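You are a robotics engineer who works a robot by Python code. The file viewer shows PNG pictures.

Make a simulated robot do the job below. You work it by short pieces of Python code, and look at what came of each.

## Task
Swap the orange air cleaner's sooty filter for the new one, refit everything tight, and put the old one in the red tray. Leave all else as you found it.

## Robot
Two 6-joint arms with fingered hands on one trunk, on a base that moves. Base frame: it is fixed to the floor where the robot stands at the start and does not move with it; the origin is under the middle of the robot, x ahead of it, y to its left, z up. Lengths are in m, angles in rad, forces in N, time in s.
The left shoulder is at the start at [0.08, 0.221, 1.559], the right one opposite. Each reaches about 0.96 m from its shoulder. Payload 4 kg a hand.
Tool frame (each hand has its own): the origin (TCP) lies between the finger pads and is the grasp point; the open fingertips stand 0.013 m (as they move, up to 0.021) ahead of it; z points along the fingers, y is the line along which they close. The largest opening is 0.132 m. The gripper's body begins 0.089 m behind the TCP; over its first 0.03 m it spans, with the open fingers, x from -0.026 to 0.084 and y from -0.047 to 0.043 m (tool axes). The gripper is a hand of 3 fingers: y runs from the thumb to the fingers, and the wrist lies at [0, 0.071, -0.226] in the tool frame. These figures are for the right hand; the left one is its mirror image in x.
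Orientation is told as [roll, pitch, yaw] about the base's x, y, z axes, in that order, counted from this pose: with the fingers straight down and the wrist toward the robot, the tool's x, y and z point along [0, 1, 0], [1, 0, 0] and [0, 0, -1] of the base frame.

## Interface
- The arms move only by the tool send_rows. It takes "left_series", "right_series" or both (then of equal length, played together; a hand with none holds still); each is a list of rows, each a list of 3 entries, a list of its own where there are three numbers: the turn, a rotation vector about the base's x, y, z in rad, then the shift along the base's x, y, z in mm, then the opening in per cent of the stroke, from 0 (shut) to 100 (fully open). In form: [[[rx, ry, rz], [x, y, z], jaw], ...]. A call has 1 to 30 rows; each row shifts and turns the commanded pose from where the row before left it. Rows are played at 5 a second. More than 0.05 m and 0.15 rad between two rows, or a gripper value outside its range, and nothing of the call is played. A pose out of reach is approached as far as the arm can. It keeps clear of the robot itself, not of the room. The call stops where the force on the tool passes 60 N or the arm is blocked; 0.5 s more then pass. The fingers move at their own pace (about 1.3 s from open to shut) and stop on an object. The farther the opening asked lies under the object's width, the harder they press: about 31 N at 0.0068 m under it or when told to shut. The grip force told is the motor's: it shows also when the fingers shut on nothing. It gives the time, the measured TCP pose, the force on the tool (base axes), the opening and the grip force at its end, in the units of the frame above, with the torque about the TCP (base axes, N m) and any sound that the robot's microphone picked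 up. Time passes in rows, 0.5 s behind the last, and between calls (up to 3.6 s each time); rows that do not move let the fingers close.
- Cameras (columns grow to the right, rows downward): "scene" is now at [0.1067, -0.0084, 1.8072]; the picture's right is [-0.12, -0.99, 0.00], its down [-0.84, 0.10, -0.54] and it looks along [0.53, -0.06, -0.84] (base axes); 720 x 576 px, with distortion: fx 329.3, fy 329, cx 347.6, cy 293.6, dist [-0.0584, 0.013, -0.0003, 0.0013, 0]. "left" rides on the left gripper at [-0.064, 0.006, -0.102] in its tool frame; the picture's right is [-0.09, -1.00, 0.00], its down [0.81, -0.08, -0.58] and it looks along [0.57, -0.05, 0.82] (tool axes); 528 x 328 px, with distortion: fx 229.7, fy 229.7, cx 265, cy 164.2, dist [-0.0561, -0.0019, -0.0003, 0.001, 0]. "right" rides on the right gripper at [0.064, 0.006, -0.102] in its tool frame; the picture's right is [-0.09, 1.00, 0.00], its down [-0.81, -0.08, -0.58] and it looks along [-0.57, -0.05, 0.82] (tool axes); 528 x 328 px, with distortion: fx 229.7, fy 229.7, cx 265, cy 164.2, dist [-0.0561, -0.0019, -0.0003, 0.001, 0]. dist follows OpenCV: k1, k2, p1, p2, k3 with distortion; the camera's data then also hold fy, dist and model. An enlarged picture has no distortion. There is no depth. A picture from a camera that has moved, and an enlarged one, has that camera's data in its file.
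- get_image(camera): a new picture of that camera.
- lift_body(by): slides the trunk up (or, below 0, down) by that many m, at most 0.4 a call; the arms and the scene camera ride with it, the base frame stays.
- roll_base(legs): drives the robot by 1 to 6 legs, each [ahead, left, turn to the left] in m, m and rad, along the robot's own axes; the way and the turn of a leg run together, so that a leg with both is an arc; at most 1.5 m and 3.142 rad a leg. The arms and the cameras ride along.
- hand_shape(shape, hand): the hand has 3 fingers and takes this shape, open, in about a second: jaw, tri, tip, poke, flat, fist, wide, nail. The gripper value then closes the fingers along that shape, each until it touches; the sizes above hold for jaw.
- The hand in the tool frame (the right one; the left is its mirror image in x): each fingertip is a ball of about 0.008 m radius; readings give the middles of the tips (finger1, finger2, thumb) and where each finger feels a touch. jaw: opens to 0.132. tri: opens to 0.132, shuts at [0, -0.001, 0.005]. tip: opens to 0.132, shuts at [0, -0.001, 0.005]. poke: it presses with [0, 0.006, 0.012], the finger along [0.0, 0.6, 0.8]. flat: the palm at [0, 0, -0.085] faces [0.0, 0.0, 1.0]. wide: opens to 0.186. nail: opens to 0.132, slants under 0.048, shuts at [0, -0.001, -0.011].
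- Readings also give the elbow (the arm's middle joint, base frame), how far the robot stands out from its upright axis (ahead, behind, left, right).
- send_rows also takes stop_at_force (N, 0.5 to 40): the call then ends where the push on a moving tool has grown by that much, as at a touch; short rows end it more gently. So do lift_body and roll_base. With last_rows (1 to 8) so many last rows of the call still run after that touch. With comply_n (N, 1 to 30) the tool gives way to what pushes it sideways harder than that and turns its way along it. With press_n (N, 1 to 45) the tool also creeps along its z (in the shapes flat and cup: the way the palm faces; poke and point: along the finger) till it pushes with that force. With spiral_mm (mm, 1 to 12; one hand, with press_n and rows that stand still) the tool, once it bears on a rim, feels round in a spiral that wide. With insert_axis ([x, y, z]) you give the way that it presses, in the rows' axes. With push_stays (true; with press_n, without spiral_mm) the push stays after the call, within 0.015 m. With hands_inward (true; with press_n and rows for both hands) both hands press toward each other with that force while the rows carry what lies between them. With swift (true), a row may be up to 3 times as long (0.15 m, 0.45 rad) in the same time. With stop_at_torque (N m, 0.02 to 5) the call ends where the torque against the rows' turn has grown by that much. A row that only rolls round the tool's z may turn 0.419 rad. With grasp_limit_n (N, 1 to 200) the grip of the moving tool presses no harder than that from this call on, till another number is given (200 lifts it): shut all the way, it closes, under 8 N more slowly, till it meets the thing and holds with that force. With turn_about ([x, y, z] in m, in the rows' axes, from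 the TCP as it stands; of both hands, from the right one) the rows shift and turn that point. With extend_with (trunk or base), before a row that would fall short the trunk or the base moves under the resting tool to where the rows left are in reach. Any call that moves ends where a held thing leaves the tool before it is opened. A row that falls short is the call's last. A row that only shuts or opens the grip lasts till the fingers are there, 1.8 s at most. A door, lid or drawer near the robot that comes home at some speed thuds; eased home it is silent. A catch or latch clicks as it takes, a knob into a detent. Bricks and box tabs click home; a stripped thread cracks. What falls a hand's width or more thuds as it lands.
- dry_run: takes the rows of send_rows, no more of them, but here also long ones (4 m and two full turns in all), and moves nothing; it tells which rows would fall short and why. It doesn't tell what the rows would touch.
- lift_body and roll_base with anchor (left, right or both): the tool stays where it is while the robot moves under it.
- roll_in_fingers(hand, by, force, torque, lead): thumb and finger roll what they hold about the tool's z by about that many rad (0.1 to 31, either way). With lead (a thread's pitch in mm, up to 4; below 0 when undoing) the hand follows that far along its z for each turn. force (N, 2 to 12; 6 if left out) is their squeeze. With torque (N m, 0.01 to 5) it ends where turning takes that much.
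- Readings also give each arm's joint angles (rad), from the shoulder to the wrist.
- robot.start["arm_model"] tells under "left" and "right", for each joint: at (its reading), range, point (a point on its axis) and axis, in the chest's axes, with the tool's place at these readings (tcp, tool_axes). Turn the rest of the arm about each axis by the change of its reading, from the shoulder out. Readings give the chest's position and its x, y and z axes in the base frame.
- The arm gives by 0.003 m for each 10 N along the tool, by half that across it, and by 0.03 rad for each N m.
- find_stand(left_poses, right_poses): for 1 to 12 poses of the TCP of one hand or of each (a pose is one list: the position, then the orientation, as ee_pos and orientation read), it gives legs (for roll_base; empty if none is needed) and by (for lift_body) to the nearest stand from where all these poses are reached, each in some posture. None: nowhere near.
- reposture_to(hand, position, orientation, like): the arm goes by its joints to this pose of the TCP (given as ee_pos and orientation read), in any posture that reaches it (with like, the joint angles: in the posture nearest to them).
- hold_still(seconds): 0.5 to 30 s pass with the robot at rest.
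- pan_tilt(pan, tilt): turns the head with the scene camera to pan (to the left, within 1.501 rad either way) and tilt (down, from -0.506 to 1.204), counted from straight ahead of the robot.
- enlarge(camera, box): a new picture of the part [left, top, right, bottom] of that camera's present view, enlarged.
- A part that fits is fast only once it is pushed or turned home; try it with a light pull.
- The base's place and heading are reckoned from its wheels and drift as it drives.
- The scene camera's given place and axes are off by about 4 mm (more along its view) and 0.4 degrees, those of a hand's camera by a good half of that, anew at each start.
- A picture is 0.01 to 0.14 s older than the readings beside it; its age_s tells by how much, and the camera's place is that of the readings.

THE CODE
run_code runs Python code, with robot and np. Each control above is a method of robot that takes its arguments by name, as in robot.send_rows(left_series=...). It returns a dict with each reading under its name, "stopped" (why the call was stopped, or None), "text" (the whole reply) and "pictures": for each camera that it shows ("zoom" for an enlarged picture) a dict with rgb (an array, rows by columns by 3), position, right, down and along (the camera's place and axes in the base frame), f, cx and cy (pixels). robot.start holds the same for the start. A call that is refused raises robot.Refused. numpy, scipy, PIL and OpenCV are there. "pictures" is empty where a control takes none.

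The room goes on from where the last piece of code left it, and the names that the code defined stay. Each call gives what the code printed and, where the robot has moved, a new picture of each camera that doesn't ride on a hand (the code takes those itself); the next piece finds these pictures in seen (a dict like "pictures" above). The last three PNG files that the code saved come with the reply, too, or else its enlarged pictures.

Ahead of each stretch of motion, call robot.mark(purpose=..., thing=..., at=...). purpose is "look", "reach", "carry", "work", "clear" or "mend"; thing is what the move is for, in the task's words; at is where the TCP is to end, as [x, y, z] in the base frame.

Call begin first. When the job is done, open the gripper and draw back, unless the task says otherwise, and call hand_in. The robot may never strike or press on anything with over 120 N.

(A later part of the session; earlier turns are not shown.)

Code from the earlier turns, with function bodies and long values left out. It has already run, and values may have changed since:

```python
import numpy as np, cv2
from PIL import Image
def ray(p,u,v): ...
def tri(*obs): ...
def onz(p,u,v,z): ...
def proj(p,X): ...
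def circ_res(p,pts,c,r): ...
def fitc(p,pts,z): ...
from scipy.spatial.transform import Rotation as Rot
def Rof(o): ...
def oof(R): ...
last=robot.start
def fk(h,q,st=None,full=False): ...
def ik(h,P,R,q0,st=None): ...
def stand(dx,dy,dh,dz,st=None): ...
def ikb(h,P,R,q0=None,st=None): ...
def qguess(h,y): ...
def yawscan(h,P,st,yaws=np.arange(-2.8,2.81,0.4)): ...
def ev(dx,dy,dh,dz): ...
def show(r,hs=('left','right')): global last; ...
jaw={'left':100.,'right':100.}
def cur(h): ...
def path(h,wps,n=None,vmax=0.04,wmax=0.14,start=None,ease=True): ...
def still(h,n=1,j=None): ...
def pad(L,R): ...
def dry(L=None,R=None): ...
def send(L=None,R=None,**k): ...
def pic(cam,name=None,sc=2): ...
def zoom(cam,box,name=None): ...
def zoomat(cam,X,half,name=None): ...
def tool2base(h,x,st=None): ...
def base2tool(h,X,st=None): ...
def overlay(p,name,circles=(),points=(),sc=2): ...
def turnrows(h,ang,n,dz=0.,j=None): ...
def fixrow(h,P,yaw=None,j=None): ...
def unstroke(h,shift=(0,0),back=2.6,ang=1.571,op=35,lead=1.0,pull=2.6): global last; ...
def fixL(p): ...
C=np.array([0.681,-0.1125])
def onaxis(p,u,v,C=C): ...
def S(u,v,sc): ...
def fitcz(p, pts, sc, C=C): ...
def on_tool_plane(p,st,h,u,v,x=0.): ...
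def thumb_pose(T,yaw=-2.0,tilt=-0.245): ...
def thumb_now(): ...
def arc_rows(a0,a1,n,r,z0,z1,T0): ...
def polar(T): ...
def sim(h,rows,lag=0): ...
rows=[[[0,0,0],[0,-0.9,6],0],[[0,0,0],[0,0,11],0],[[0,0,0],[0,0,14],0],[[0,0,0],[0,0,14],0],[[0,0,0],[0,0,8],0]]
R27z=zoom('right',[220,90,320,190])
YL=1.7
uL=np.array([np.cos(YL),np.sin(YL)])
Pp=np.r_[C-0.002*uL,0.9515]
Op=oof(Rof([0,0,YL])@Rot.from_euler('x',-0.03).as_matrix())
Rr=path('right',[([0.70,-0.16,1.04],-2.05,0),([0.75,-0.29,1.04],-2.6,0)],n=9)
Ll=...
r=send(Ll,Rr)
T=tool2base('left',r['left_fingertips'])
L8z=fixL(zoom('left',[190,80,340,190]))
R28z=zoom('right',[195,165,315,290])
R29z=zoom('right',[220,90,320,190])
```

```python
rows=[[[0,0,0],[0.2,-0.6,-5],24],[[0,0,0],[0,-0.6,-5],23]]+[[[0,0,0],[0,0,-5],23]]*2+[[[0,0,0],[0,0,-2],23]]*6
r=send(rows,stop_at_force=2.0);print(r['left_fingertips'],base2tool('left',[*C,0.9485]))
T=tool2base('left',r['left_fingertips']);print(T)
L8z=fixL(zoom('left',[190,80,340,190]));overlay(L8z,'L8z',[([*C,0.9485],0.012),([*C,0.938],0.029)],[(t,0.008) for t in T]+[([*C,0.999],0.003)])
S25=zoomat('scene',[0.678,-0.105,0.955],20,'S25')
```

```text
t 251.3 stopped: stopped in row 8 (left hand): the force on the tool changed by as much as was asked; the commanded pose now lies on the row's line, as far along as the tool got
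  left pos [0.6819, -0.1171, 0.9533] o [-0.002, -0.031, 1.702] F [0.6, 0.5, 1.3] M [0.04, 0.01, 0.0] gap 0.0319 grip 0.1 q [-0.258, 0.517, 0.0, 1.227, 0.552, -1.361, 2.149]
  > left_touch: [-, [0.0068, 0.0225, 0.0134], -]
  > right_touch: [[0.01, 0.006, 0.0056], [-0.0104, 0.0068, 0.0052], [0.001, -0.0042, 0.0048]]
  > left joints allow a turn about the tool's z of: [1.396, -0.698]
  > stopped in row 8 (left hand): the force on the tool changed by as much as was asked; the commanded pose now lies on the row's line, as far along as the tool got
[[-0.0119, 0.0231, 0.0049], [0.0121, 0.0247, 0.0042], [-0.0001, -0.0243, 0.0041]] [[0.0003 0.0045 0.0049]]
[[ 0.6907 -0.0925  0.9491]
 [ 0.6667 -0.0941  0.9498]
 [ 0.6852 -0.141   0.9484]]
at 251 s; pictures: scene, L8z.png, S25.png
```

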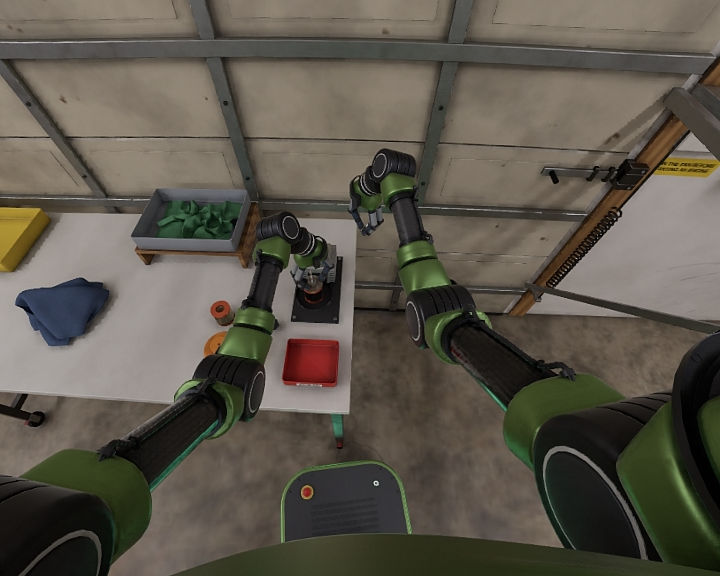

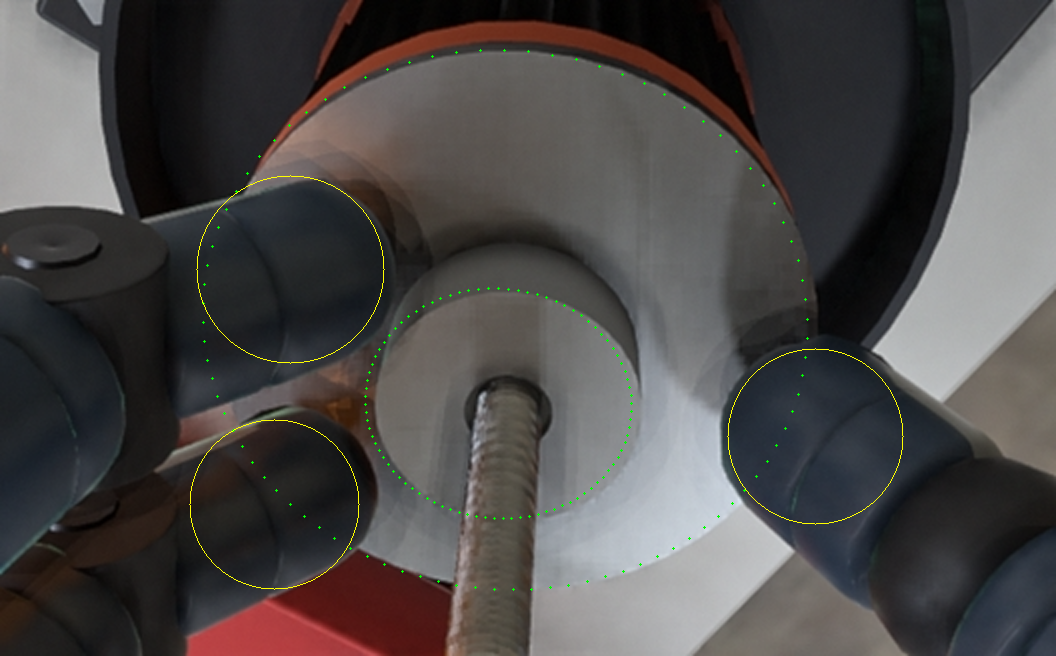

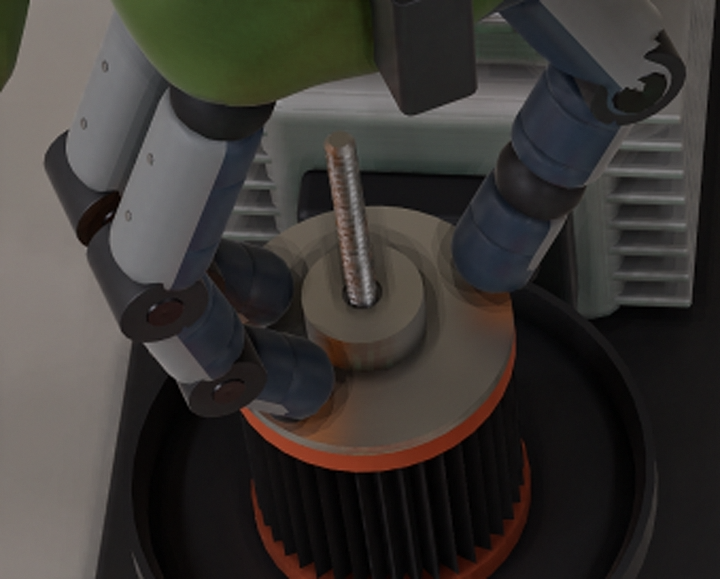

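```python
r=send([[[0,0,0],[-0.2,1.6,0],21]]+still('left',3,0),grasp_limit_n=10);print(r['left_fingertips'],r.get('left_mean force'))
PLATE_ON=dict(last)
L9z=fixL(zoom('left',[190,80,340,190],'L9z'))
robot.mark(purpose='carry',thing="filter's metal plate",at=[0.682,-0.115,1.03])
r=send([[[0,0,0],[0,0,3],0],[[0,0,0],[0,0,5],0],[[0,0,0],[0,0,7],0]]+still('left',2),stop_at_force=6);print(r['left_fingertips'],r.get('left_mean force'))
L10z=fixL(zoom('left',[190,80,340,190],'L10z'))
S26=zoomat('scene',[0.678,-0.105,0.955],20,'S26')
```

```text
t 252.6 stopped: None
  left pos [0.6815, -0.1169, 0.9534] o [-0.003, -0.028, 1.701] F [0.7, -4.2, -0.1] M [-0.03, -0.01, -0.04] gap 0.0294 grip 10.1 q [-0.257, 0.511, 0.0, 1.234, 0.555, -1.361, 2.145]
  > left_touch: [[-0.007, 0.015, 0.0041], [0.0082, 0.0129, 0.0038], [-0.0018, -0.0254, 0.0143]]
  > right_touch: [[0.0105, 0.0065, 0.0051], [-0.0105, 0.0063, 0.0049], [-0.0003, -0.0044, 0.0048]]
  > left joints allow a turn about the tool's z of: [1.571, -0.698]
[[-0.0118, 0.0188, 0.004], [0.0123, 0.0172, 0.0037], [0.0008, -0.0226, 0.0035]] [0.83, -3.54, 0.16]
t 254.0 stopped: stopped in row 5 (left hand): the held thing left the tool; the commanded pose is now the measured one
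  left pos [0.6809, -0.1136, 0.9649] o [-0.002, -0.031, 1.702] F [-0.6, -0.1, 0.4] M [0.01, 0.0, -0.02] gap 0.0127 grip 0.0 q [-0.255, 0.513, 0.0, 1.267, 0.55, -1.395, 2.164]
  > right_touch: [[0.0118, 0.0054, 0.0052], [-0.0099, 0.0049, 0.0055], [0.0003, -0.005, 0.0034]]
  > left joints allow a turn about the tool's z of: [1.745, -0.698]
  > stopped in row 5 (left hand): the held thing left the tool; the commanded pose is now the measured one
[[-0.0109, 0.0133, 0.0051], [0.012, 0.0152, 0.005], [-0.0001, -0.0161, 0.0046]] [0.43, -0.1, -0.16]
at 254 s; pictures: scene, L9z.png, L10z.png, S26.png
```

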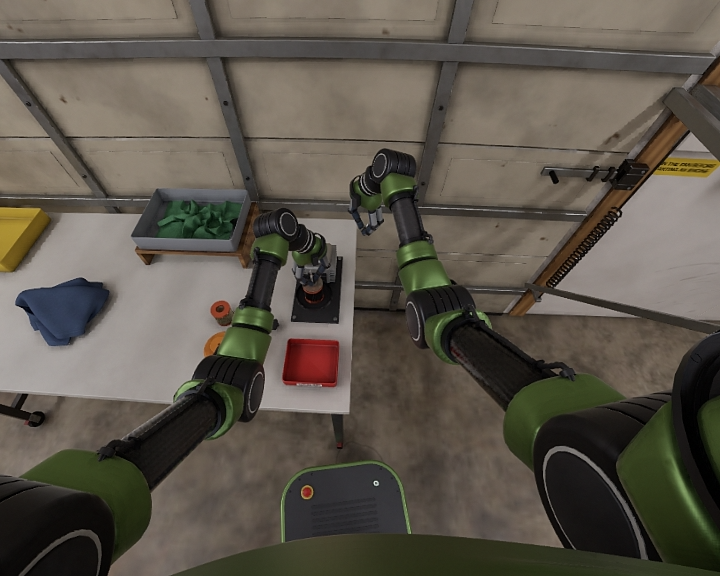

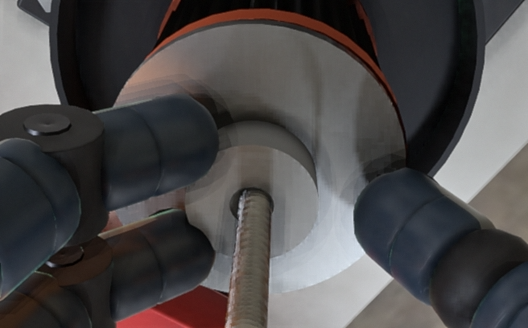

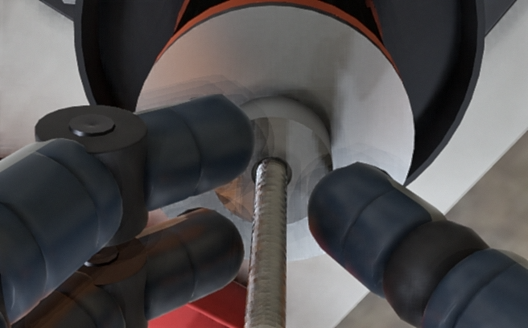

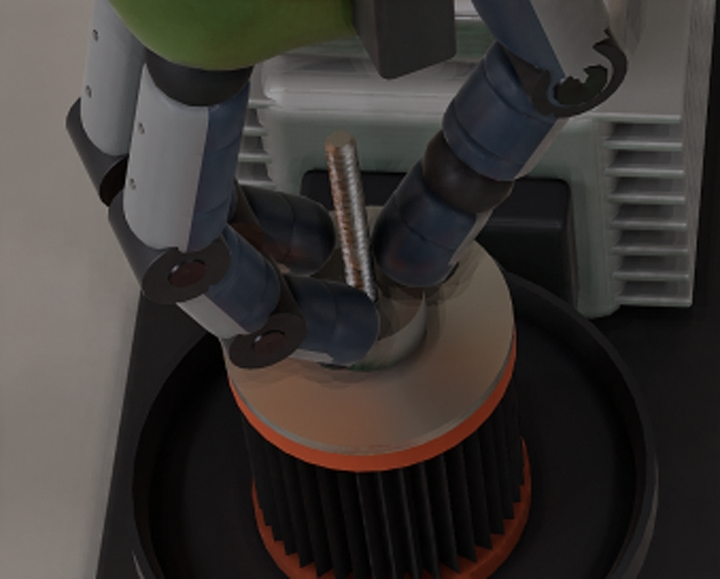

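```python
robot.mark(purpose='mend',thing="filter's metal plate",at=[0.6815,-0.1153,0.955])
p,o=cur('left');dl=(np.array([0.6815,-0.1153,0.9549])-p)*1000
jaw['left']=22
rows=[[[0,0,0],[dl[0],dl[1],0],22],[[0,0,0],[0,0,dl[2]*0.45],22],[[0,0,0],[0,0,dl[2]*0.35],22],[[0,0,0],[0,0,dl[2]*0.2],22]]+still('left',1,22)
r=send(rows);print(r['left_fingertips'],base2tool('left',[*C,0.9485]))
T=tool2base('left',r['left_fingertips']);print(T)
L8z=fixL(zoom('left',[190,80,340,190]));overlay(L8z,'L8z',[([*C,0.9485],0.012),([*C,0.938],0.029)],[(t,0.008) for t in T]+[([*C,0.999],0.003)])
```

```text
t 255.6 stopped: None
  left pos [0.6799, -0.1154, 0.9544] o [-0.002, -0.031, 1.702] F [-0.2, -0.4, 0.1] M [0.04, -0.01, 0.02] gap 0.0296 grip 0.1 q [-0.257, 0.513, 0.0, 1.237, 0.552, -1.368, 2.152]
  > right_touch: [[0.0117, 0.0065, 0.0043], [-0.0093, 0.005, 0.0054], [0.0012, -0.0035, 0.0043]]
  > left joints allow a turn about the tool's z of: [1.571, -0.698]
[[-0.0122, 0.0217, 0.0046], [0.0121, 0.0235, 0.0048], [0.0003, -0.0242, 0.0032]] [[-0.0015  0.0025  0.006 ]]
[[ 0.6891 -0.0922  0.9505]
 [ 0.6648 -0.0935  0.9503]
 [ 0.6828 -0.1393  0.9505]]
at 256 s; pictures: scene, L8z.png
```

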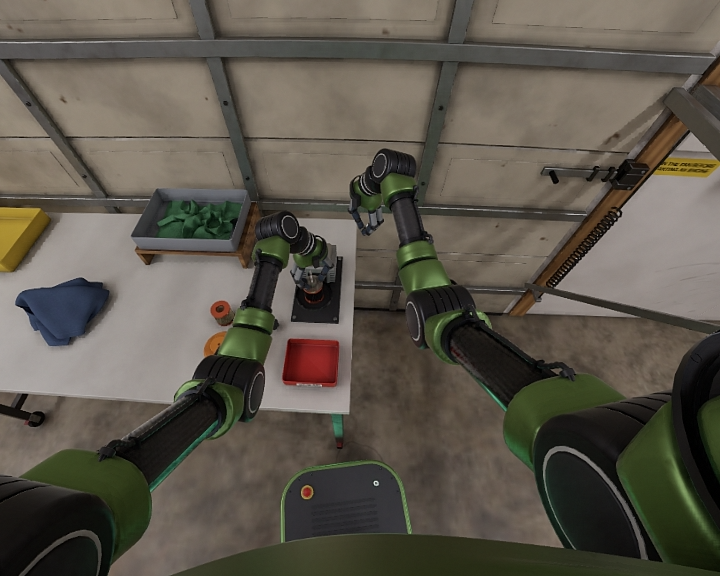

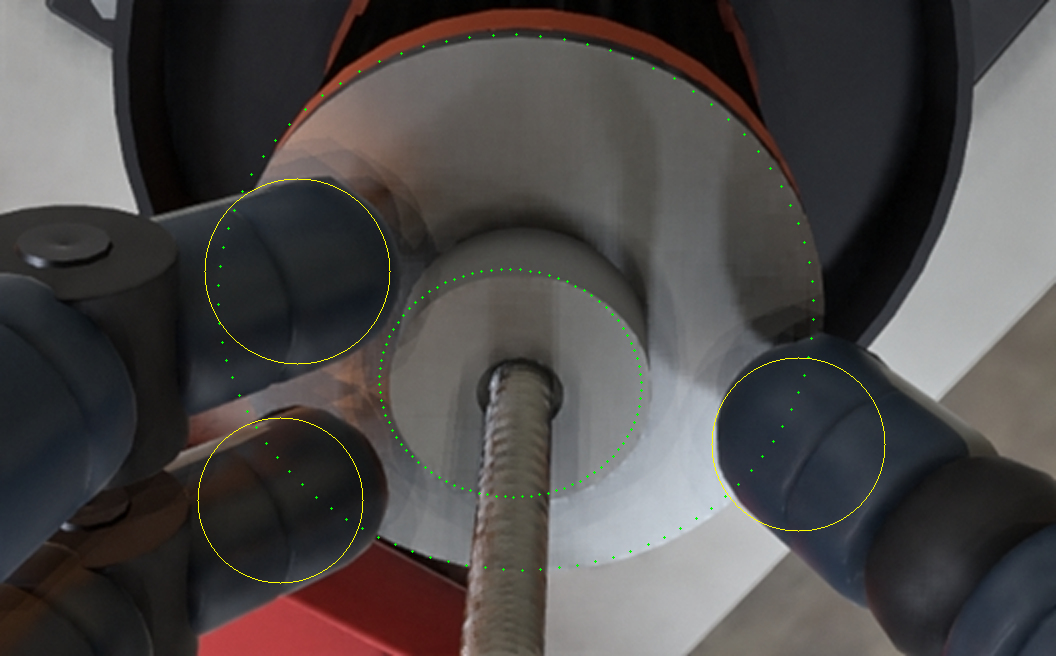

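```python
r=send([[[0,0,0],[1.2,0,0],20]]+still('left',3,0),grasp_limit_n=10);print(r['left_fingertips'],r.get('left_mean force'))
PLATE_ON=dict(last)
L9z=fixL(zoom('left',[190,80,340,190],'L9z'))
S26=zoomat('scene',[0.678,-0.105,0.955],20,'S26')
```

```text
t 257.2 stopped: None
  left pos [0.6816, -0.1162, 0.9547] o [-0.002, -0.031, 1.702] F [-0.4, 1.9, -0.1] M [0.03, 0.01, 0.01] gap 0.0157 grip 7.4 q [-0.257, 0.518, 0.0, 1.232, 0.552, -1.367, 2.15]
  > left_touch: [[-0.008, 0.0098, 0.0054], [0.0081, 0.0108, 0.006], [-0.0012, -0.0088, 0.0061]]
  > right_touch: [[0.0108, 0.0056, 0.0053], [-0.0107, 0.005, 0.0057], [0.0011, -0.0038, 0.0044]]
  > left joints allow a turn about the tool's z of: [1.571, -0.698]
[[-0.0121, 0.0153, 0.0047], [0.0119, 0.0158, 0.0053], [-0.001, -0.0161, 0.0037]] [-0.17, 1.58, 0.36]
at 257 s; pictures: scene, L9z.png, S26.png
```

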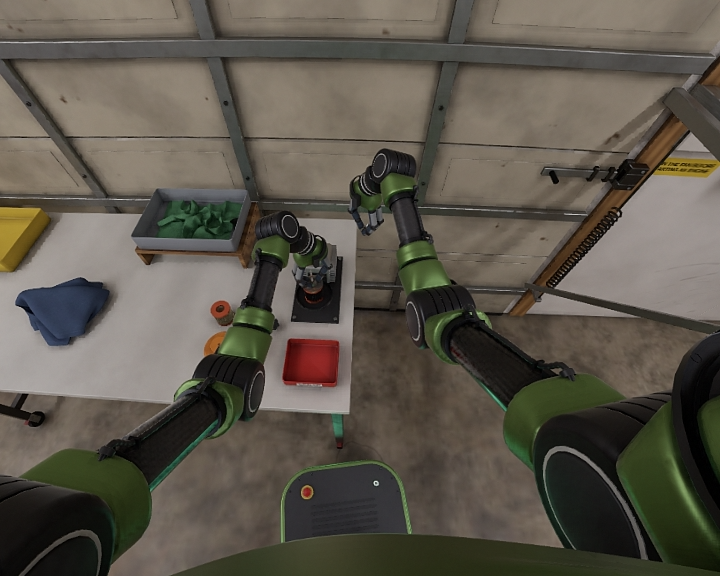

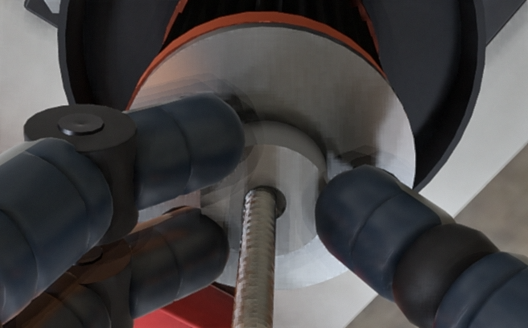

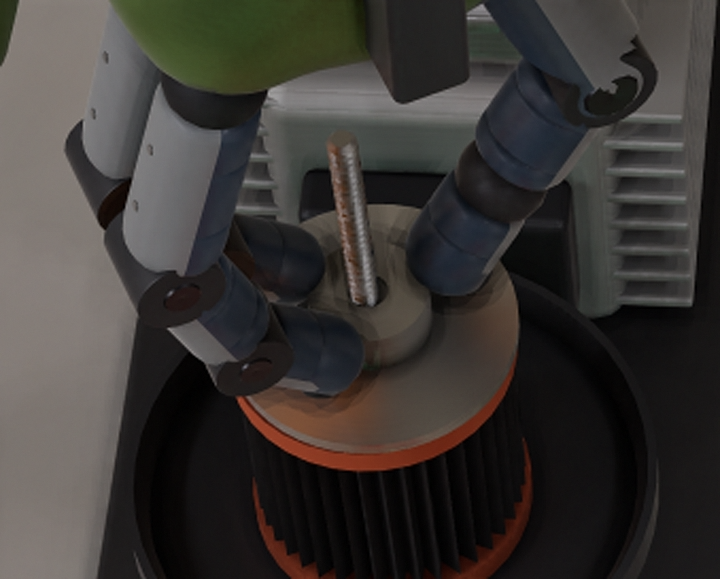

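```python
robot.mark(purpose='carry',thing="filter's metal plate",at=[0.682,-0.115,1.035])
r=send([[[0,0,0],[0,0.9,3],0],[[0,0,0],[0,0,5],0],[[0,0,0],[0,0,7],0]],stop_at_force=6);print(r['left_fingertips'])
L10z=fixL(zoom('left',[190,80,340,190],'L10z'))
S26=zoomat('scene',[0.678,-0.105,0.955],20,'S26')
R30z=zoom('right',[215,185,305,275],'R30z')
```

```text
t 258.5 stopped: stopped in row 3 (left hand): the held thing left the tool; the commanded pose is now the measured one
  left pos [0.6821, -0.1176, 0.964] o [-0.004, -0.031, 1.702] F [-0.5, -0.5, 0.2] M [-0.05, 0.03, -0.02] gap 0.0098 grip 9.3 q [-0.257, 0.522, 0.0, 1.253, 0.55, -1.388, 2.162]
  > right_touch: [[0.0112, 0.0072, 0.005], [-0.0108, 0.006, 0.005], [0.0012, -0.0035, 0.0043]]
  > left joints allow a turn about the tool's z of: [1.571, -0.698]
  > stopped in row 3 (left hand): the held thing left the tool; the commanded pose is now the measured one
[[-0.0117, 0.006, 0.0024], [0.0111, 0.0087, 0.0028], [0.0001, -0.0075, 0.0009]]
at 259 s; pictures: scene, L10z.png, S26.png, R30z.png
```

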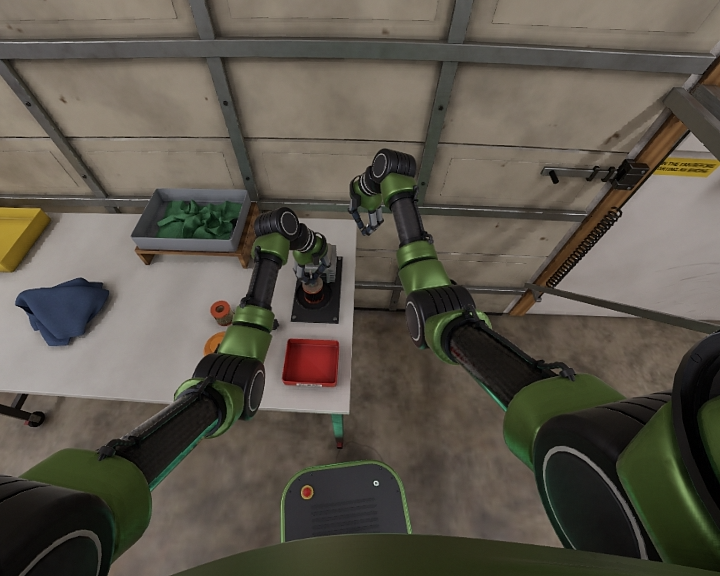

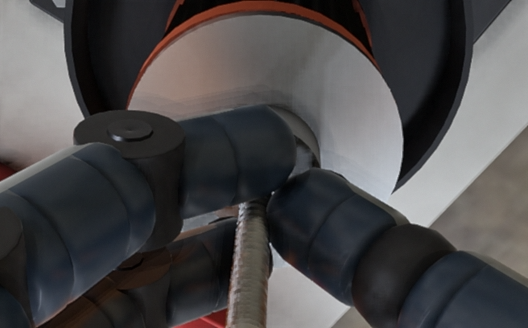

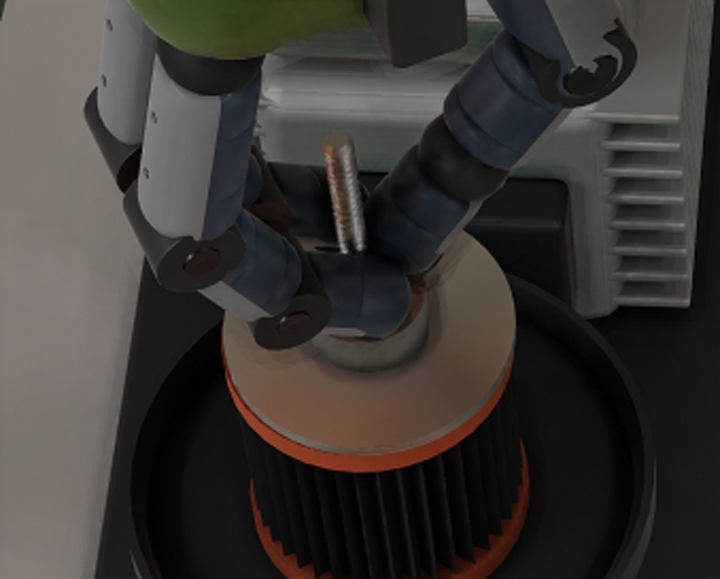

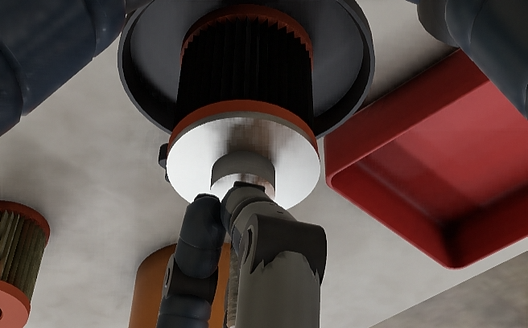

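```python
robot.mark(purpose='mend',thing="filter's metal plate",at=[0.6815,-0.1145,0.94])
r=robot.hand_shape(shape='nail',hand='left');show(r,['left']);print(r['left_fingertips']);jaw['left']=100
p,o=cur('left')
rows=fixrow('left',[0.6815,-0.114,0.964],yaw=1.7,j=27)+still('left',1,27)
r=send(rows);print(r['left_fingertips'],base2tool('left',[*C,0.9485]))
T=tool2base('left',r['left_fingertips']);print(T)
L8z=fixL(zoom('left',[170,80,360,210]));overlay(L8z,'L8z',[([*C,0.9485],0.012),([*C,0.938],0.029)],[(t,0.008) for t in T]+[([*C,0.999],0.003)])
S26=zoomat('scene',[0.678,-0.105,0.965],24,'S26')
```

```text
t 259.8 stopped: None
  left pos [0.6821, -0.1173, 0.9637] o [-0.002, -0.031, 1.702] F [-0.3, 0.0, 0.1] M [-0.02, -0.01, -0.02] gap 0.1313 grip 0.3 q [-0.257, 0.52, 0.0, 1.253, 0.55, -1.388, 2.162]
  > right_touch: [[0.0105, 0.0071, 0.0048], [-0.0101, 0.006, 0.0054], [0.0012, -0.004, 0.0046]]
[[-0.0124, 0.0708, 0.0072], [0.0117, 0.0658, 0.0078], [0.0, -0.0699, 0.0056]]
t 260.8 stopped: None
  left pos [0.6804, -0.1129, 0.9644] o [0.0, 0.004, 1.702] F [-0.9, 0.5, 0.2] M [-0.02, -0.01, -0.05] gap 0.0756 grip 0.0 q [-0.239, 0.501, 0.0, 1.281, 0.585, -1.384, 2.149]
  > right_touch: [[0.0118, 0.007, 0.0051], [-0.0102, 0.0056, 0.0047], [0.0006, -0.0037, 0.004]]
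  > left joints allow a turn about the tool's z of: [1.745, -0.698]
[[-0.0123, 0.0449, 0.0037], [0.0121, 0.0447, 0.0054], [0.0002, -0.0479, 0.0033]] [[-0.0006  0.0004  0.0159]]
[[ 0.6867 -0.0668  0.9605]
 [ 0.6626 -0.0702  0.9588]
 [ 0.6865 -0.1604  0.9613]]
at 261 s; pictures: scene, L8z.png, S26.png
```

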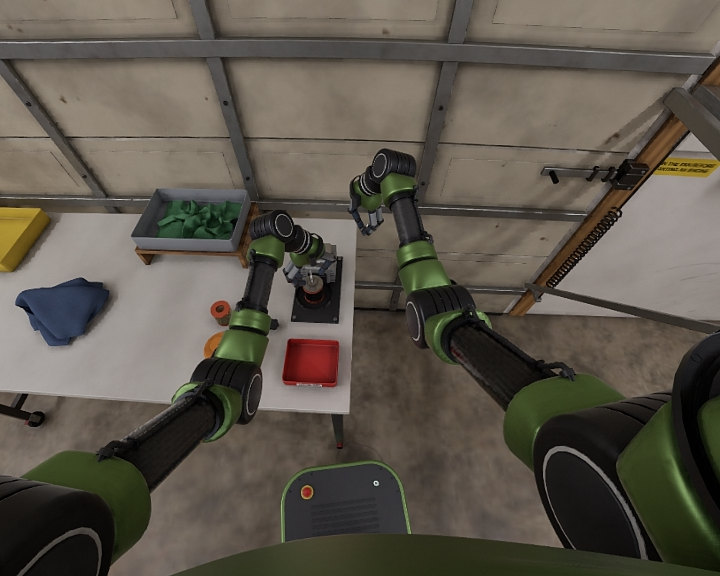

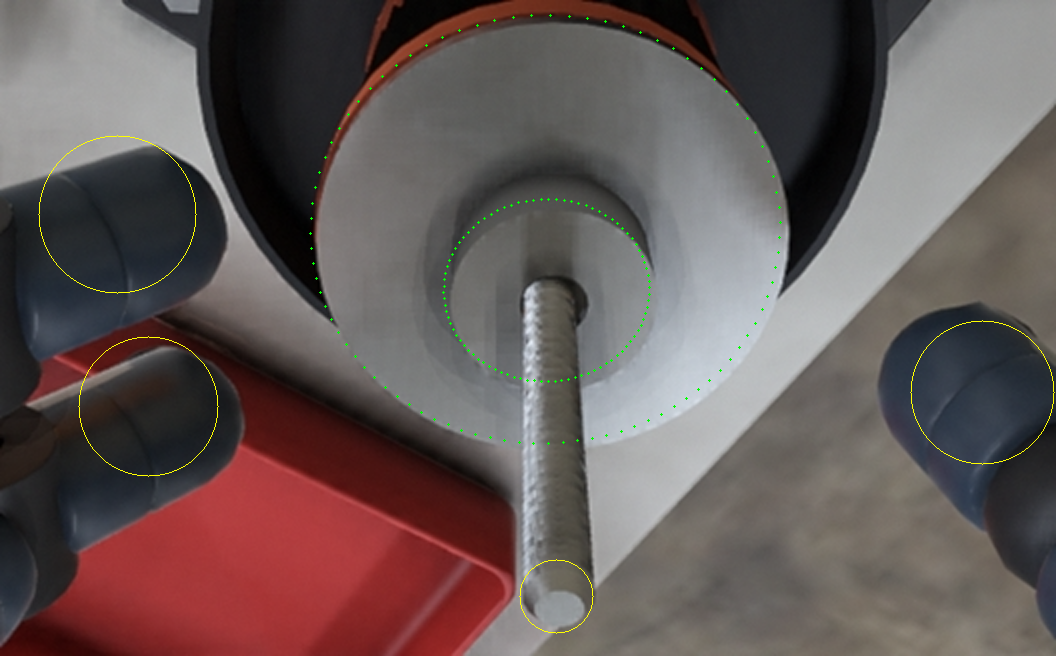

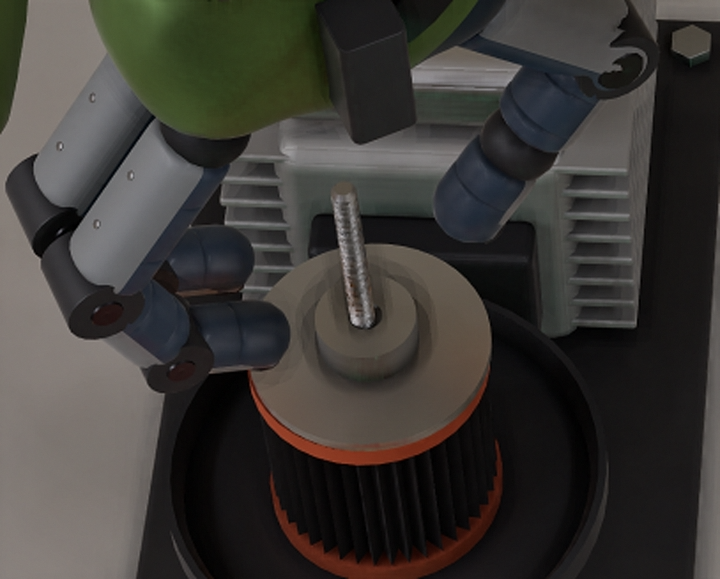

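```python
L8z=fixL(zoom('left',[170,80,360,210]));overlay(L8z,'L8z',[([*C,0.9485],0.012),([*C,0.938],0.029)],[([*C,0.999],0.003)])
S26=zoomat('scene',[0.678,-0.105,0.965],24,'S26')
R30z=zoom('right',[205,195,315,305],'R30z')
```

```text
at 261 s; pictures: L8z.png, S26.png, R30z.png
```

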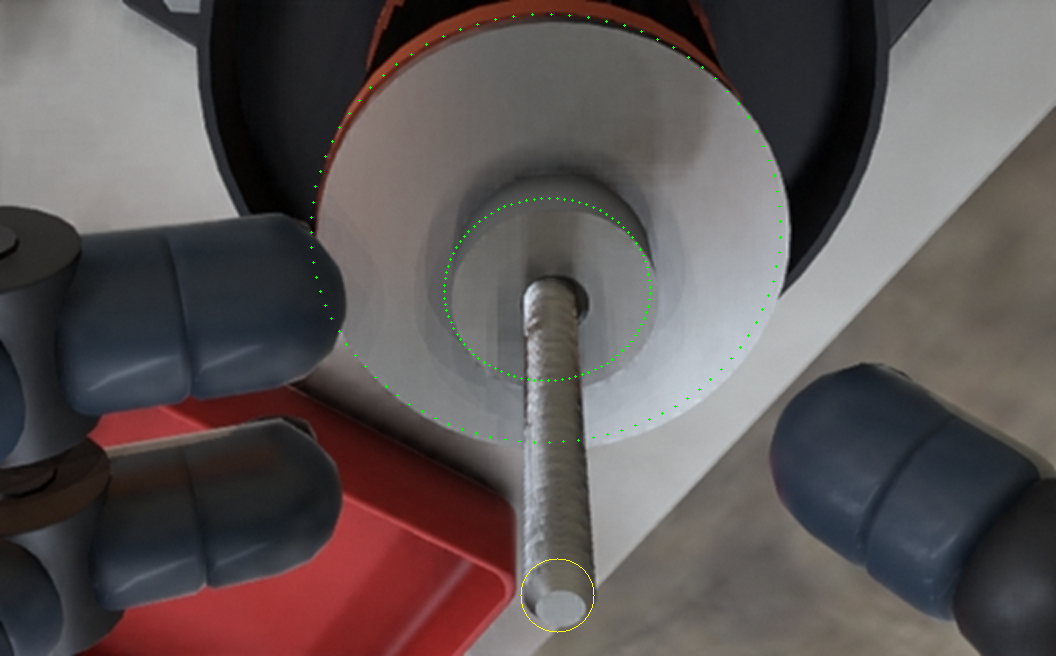

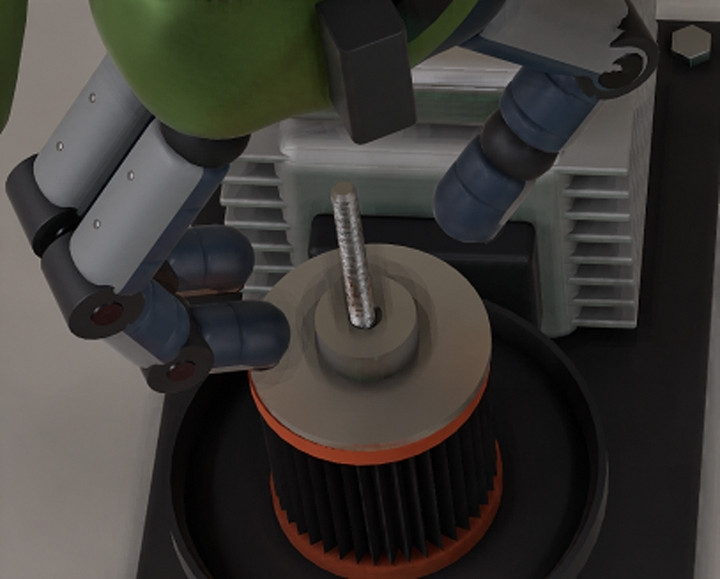

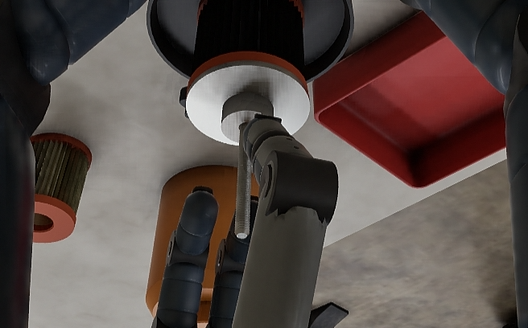

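```python
rows=[[[0,0,0],[0.4,-1.0,-3],19],[[0,0,0],[0.4,-0.9,-4],19]]+[[[0,0,0],[0,0,-4],19]]*2+[[[0,0,0],[0,0,-2],19]]*9
r=send(rows,stop_at_force=2.0);print(r['left_fingertips'],base2tool('left',[*C,0.9485]))
T=tool2base('left',r['left_fingertips']);print(T)
L8z=fixL(zoom('left',[190,90,340,210]));overlay(L8z,'L8z',[([*C,0.9485],0.012),([*C,0.938],0.029)],[(t,0.008) for t in T]+[([*C,0.999],0.003)])
S26=zoomat('scene',[0.678,-0.105,0.955],20,'S26')
```

```text
t 264.4 stopped: stopped in row 13 (left hand): the force on the tool changed by as much as was asked; the commanded pose now lies on the row's line, as far along as the tool got
  left pos [0.6829, -0.1152, 0.9373] o [0.0, 0.004, 1.702] F [-0.4, -0.2, 0.0] M [-0.02, -0.01, 0.0] gap 0.0251 grip 0.1 q [-0.241, 0.501, 0.0, 1.199, 0.593, -1.318, 2.103]
  > left_touch: [-, -, [0.0007, -0.0199, -0.0004]]
  > right_touch: [[0.0109, 0.0067, 0.0052], [-0.0096, 0.0053, 0.0053], [0.0009, -0.0044, 0.0048]]
  > left joints allow a turn about the tool's z of: [1.396, -0.698]
  > stopped in row 13 (left hand): the force on the tool changed by as much as was asked; the commanded pose now lies on the row's line, as far along as the tool got
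[[-0.0124, 0.0203, -0.0105], [0.0118, 0.0198, -0.0106], [-0.0002, -0.0211, -0.0118]] [[ 0.0015  0.0029 -0.0112]]
[[ 0.6925 -0.0934  0.9477]
 [ 0.6686 -0.0971  0.9478]
 [ 0.6859 -0.136   0.9492]]
at 264 s; pictures: scene, L8z.png, S26.png
```

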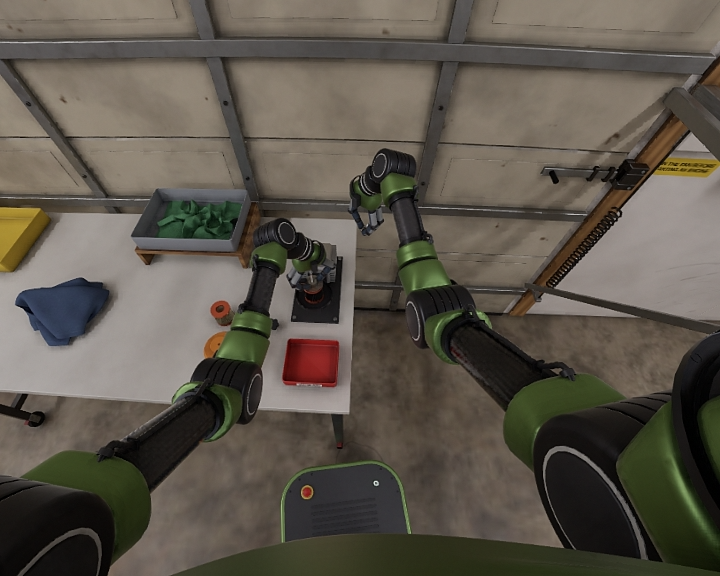

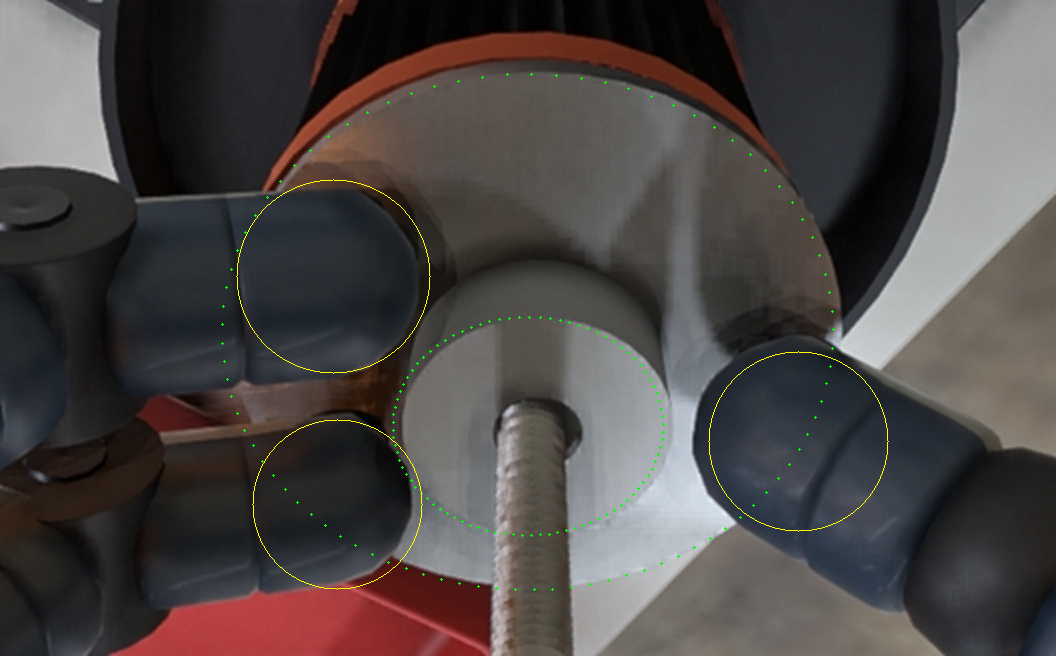

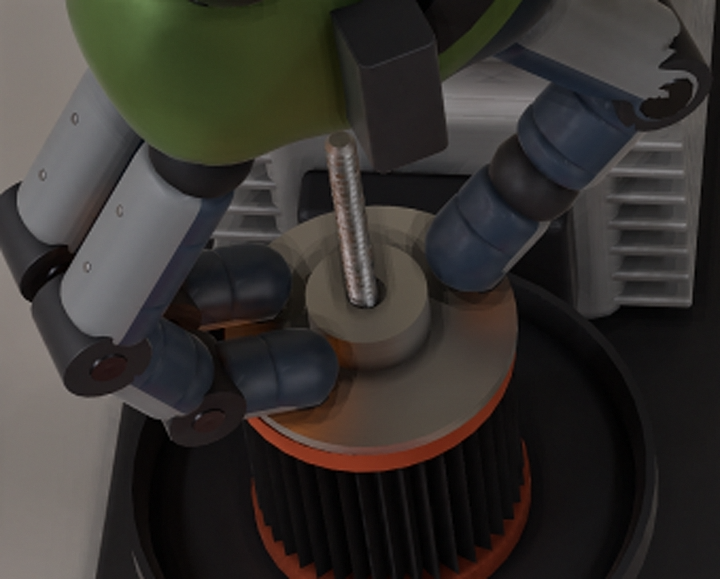

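```python
r=send([[[0,0,0],[-0.8,0,0],19]]+still('left',1,19)+still('left',4,0),grasp_limit_n=6,press_n=4);print(r['left_fingertips'],r.get('left_mean force'))
PLATE_ON=dict(last)
L9z=fixL(zoom('left',[190,90,340,210],'L9z'))
S26=zoomat('scene',[0.678,-0.105,0.955],20,'S26')
```

```text
t 266.1 stopped: None
  left pos [0.6826, -0.1148, 0.9358] o [-0.001, 0.004, 1.702] F [-0.5, -0.3, 4.3] M [0.04, -0.01, -0.01] gap 0.0176 grip 5.9 q [-0.241, 0.501, 0.0, 1.196, 0.595, -1.314, 2.101]
  > left_touch: [[-0.0077, 0.0094, -0.0061], [0.0073, 0.0115, -0.0058], [-0.0009, -0.0111, -0.0093]]
  > right_touch: [[0.0109, 0.0071, 0.0035], [-0.0106, 0.0056, 0.0048], [0.0008, -0.0045, 0.0035]]
  > left joints allow a turn about the tool's z of: [1.396, -0.698]
[[-0.012, 0.0157, -0.0106], [0.0121, 0.0166, -0.0113], [0.0, -0.0157, -0.0131]] [-0.04, -0.25, 3.39]
at 266 s; pictures: scene, L9z.png, S26.png
```

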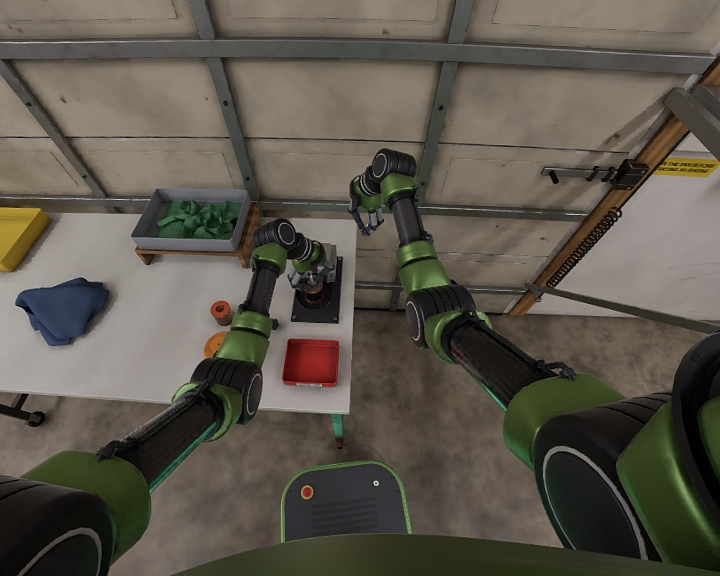

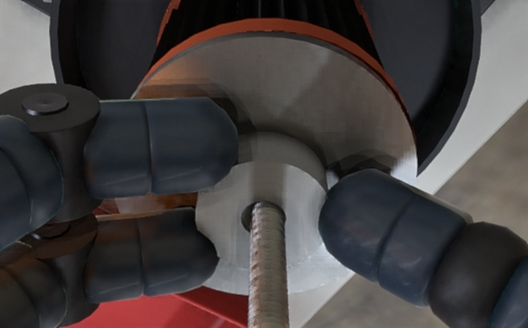

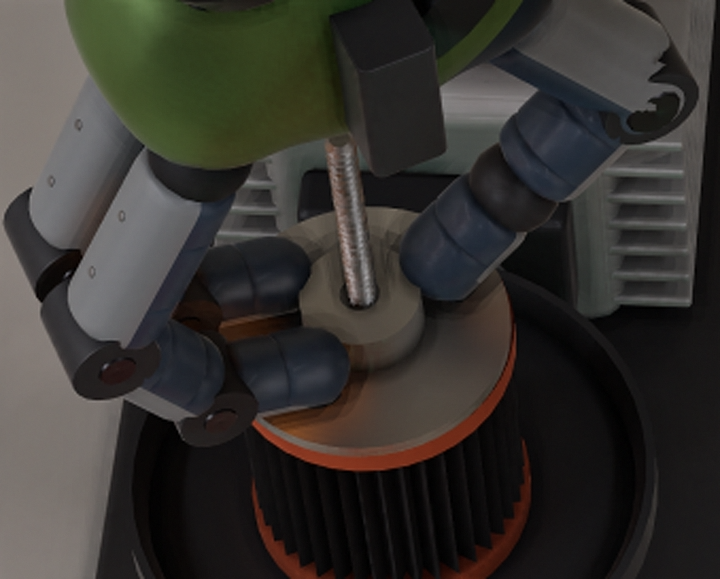

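```python
robot.mark(purpose='carry',thing="filter's metal plate",at=[0.682,-0.115,1.02])
r=send([[[0,0,0],[0,-0.2,2],0],[[0,0,0],[-0.2,-0.3,3],0],[[0,0,0],[0,0,4],0],[[0,0,0],[0,0,5],0]]);print(r['left_fingertips'])
L10z=fixL(zoom('left',[190,90,340,210],'L10z'))
S26=zoomat('scene',[0.678,-0.105,0.955],20,'S26')
R30z=zoom('right',[215,185,305,275],'R30z')
```

```text
t 267.3 stopped: None
  left pos [0.6816, -0.1155, 0.9474] o [0.0, 0.004, 1.702] F [0.6, 0.9, -0.2] M [0.0, -0.03, 0.03] gap 0.0166 grip 5.9 q [-0.243, 0.503, 0.0, 1.229, 0.59, -1.34, 2.122]
  > left_touch: [[-0.0066, 0.0103, -0.0064], [0.0072, 0.0118, -0.0082], [-0.0013, -0.01, -0.0111]]
  > right_touch: [[0.0108, 0.0065, 0.0053], [-0.0094, 0.0063, 0.0052], [0.0005, -0.0035, 0.0038]]
  > left joints allow a turn about the tool's z of: [1.571, -0.698]
[[-0.012, 0.0157, -0.0106], [0.0121, 0.0166, -0.0113], [0.0, -0.0157, -0.0131]]
at 267 s; pictures: scene, L10z.png, S26.png, R30z.png
```

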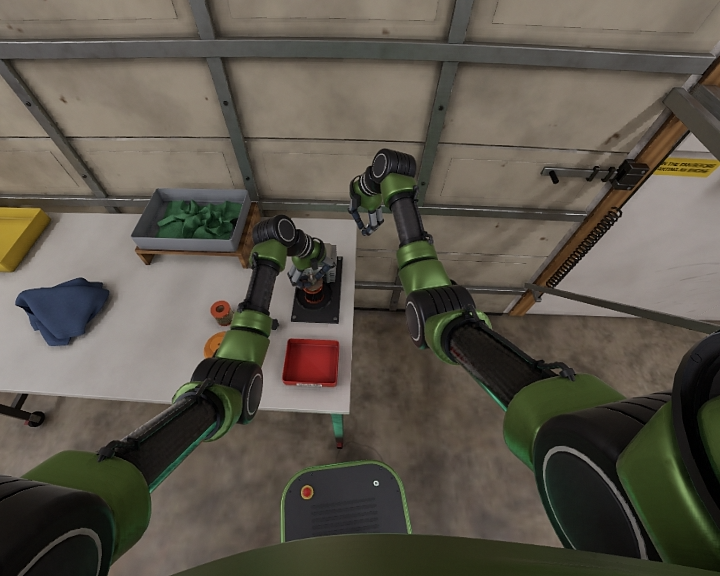

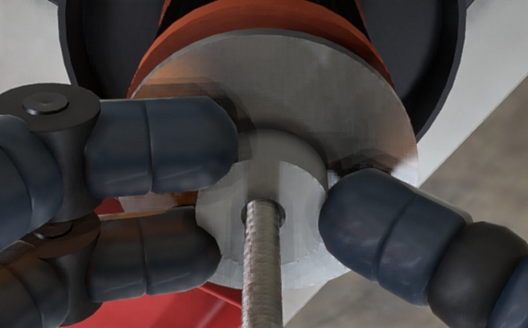

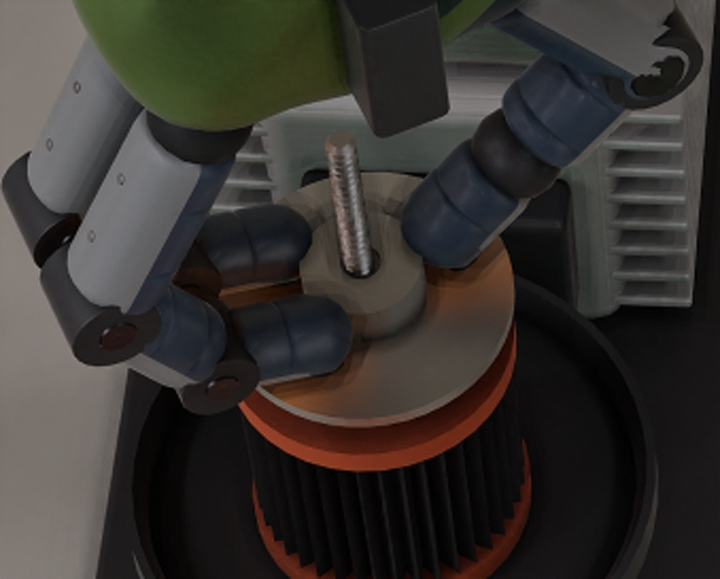

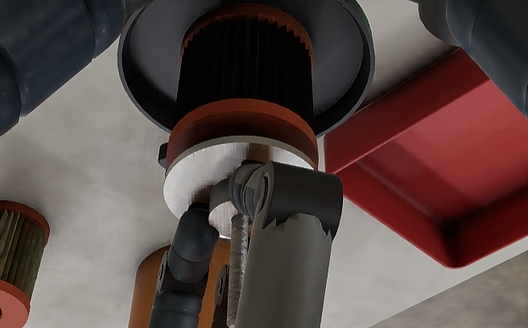

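```python
rows=[[[0,0,0],[0,0,6],0]]+[[[0,0,0],[0,0,9],0]]*7+[[[0,0,0],[0,0,5],0]]
r=send(rows);print(r['left_fingertips'])
PLATE_UP=dict(last)
L11z=fixL(zoom('left',[190,90,340,210],'L11z'))
S27=zoomat('scene',[0.678,-0.105,0.965],30,'S27')
R31z=zoom('right',[195,175,325,315],'R31z')
```

```text
t 269.7 stopped: None
  left pos [0.6836, -0.1162, 1.0231] o [0.0, 0.004, 1.702] F [0.2, 0.2, -0.4] M [0.0, 0.01, -0.01] gap 0.0166 grip 6.2 q [-0.243, 0.539, 0.0, 1.389, 0.572, -1.508, 2.232]
  > left_touch: [[-0.0064, 0.01, -0.0068], [0.0078, 0.0117, -0.0086], [-0.0014, -0.01, -0.0111]]
  > right_touch: [[0.011, 0.0074, 0.0051], [-0.0097, 0.0063, 0.0046], [-0.0001, -0.0041, 0.0042]]
  > left joints allow a turn about the tool's z of: [1.047, -0.698]
[[-0.012, 0.0157, -0.0106], [0.0116, 0.0174, -0.0095], [0.0, -0.0157, -0.0131]]
at 270 s; pictures: scene, L11z.png, S27.png, R31z.png
```

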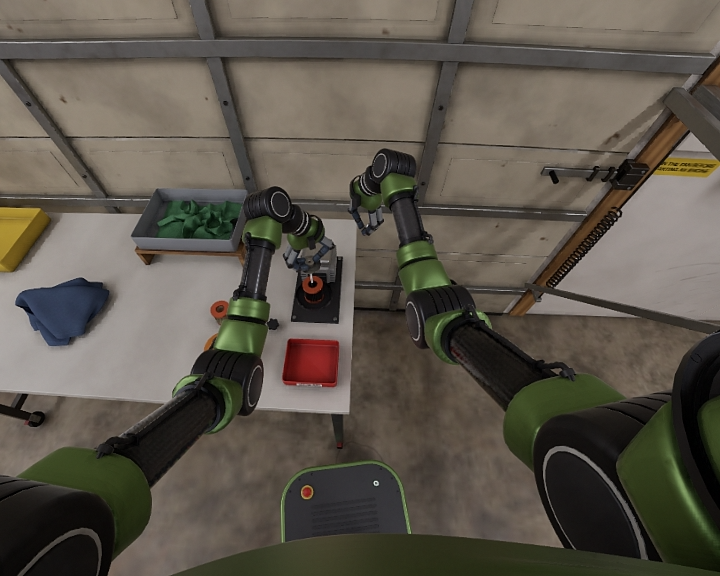

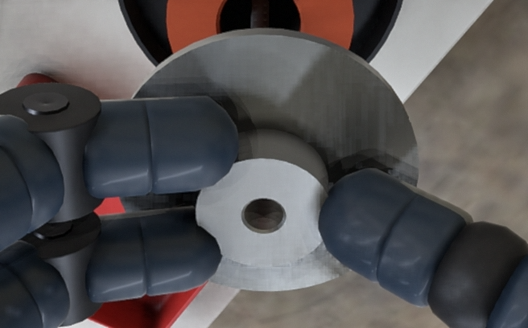

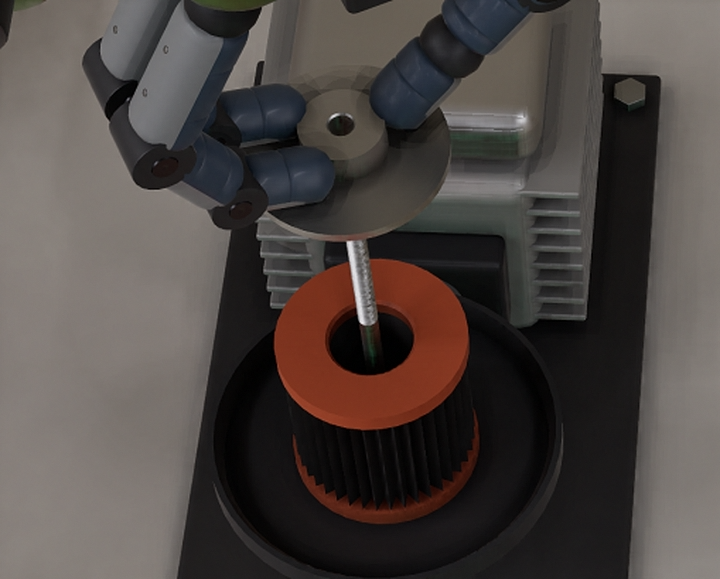

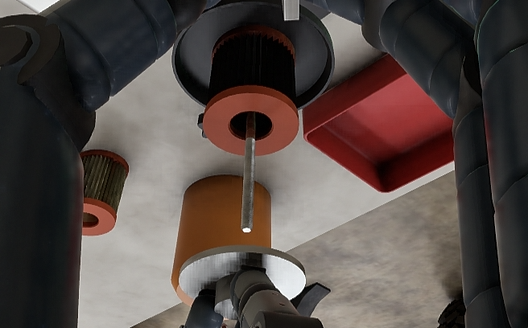

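```python
NF=np.array([0.7345,0.171,0.859])
robot.mark(purpose='carry',thing="filter's metal plate",at=[0.7345,0.169,0.86])
Ll=path('left',[([0.695,0.03,1.005],1.78,0),([0.715,0.165,0.93],1.85,0)],vmax=0.026)
d=dry(Ll)
if 'every row is in reach' in d['text']:
    r=send(Ll+still('left',1));print(r['left_fingertips'])
    L12z=fixL(zoom('left',[170,0,370,200]));overlay(L12z,'L12z',[(NF,0.029),(NF,0.012)],sc=3)
    S28=zoomat('scene',[0.73,0.175,0.88],32,'S28')
```

```text
DRY 12 every row is in reach
left fingertips at the last pose, as now bent (base frame): [[0.72, 0.184, 0.94], [0.697, 0.179, 0.939], [0.717, 0.15, 0.942]]
t 273.4 stopped: None
  left pos [0.7113, 0.164, 0.9292] o [-0.002, -0.004, 1.848] F [0.4, 0.7, -1.0] M [0.03, -0.02, -0.01] gap 0.0168 grip 6.2 q [0.269, 0.401, 0.0, 1.333, 0.677, -1.562, 1.833]
  > left_touch: [[-0.0068, 0.0103, -0.0055], [0.0077, 0.0109, -0.006], [-0.0013, -0.0103, -0.0096]]
  > right_touch: [[0.0111, 0.0072, 0.0057], [-0.0105, 0.0062, 0.0052], [0.0015, -0.0038, 0.0043]]
  > left joints allow a turn about the tool's z of: [0.873, -1.047]
[[-0.0119, 0.0153, -0.0115], [0.0116, 0.0176, -0.0116], [-0.0007, -0.0177, -0.012]]
at 273 s; pictures: scene, L12z.png, S28.png
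```

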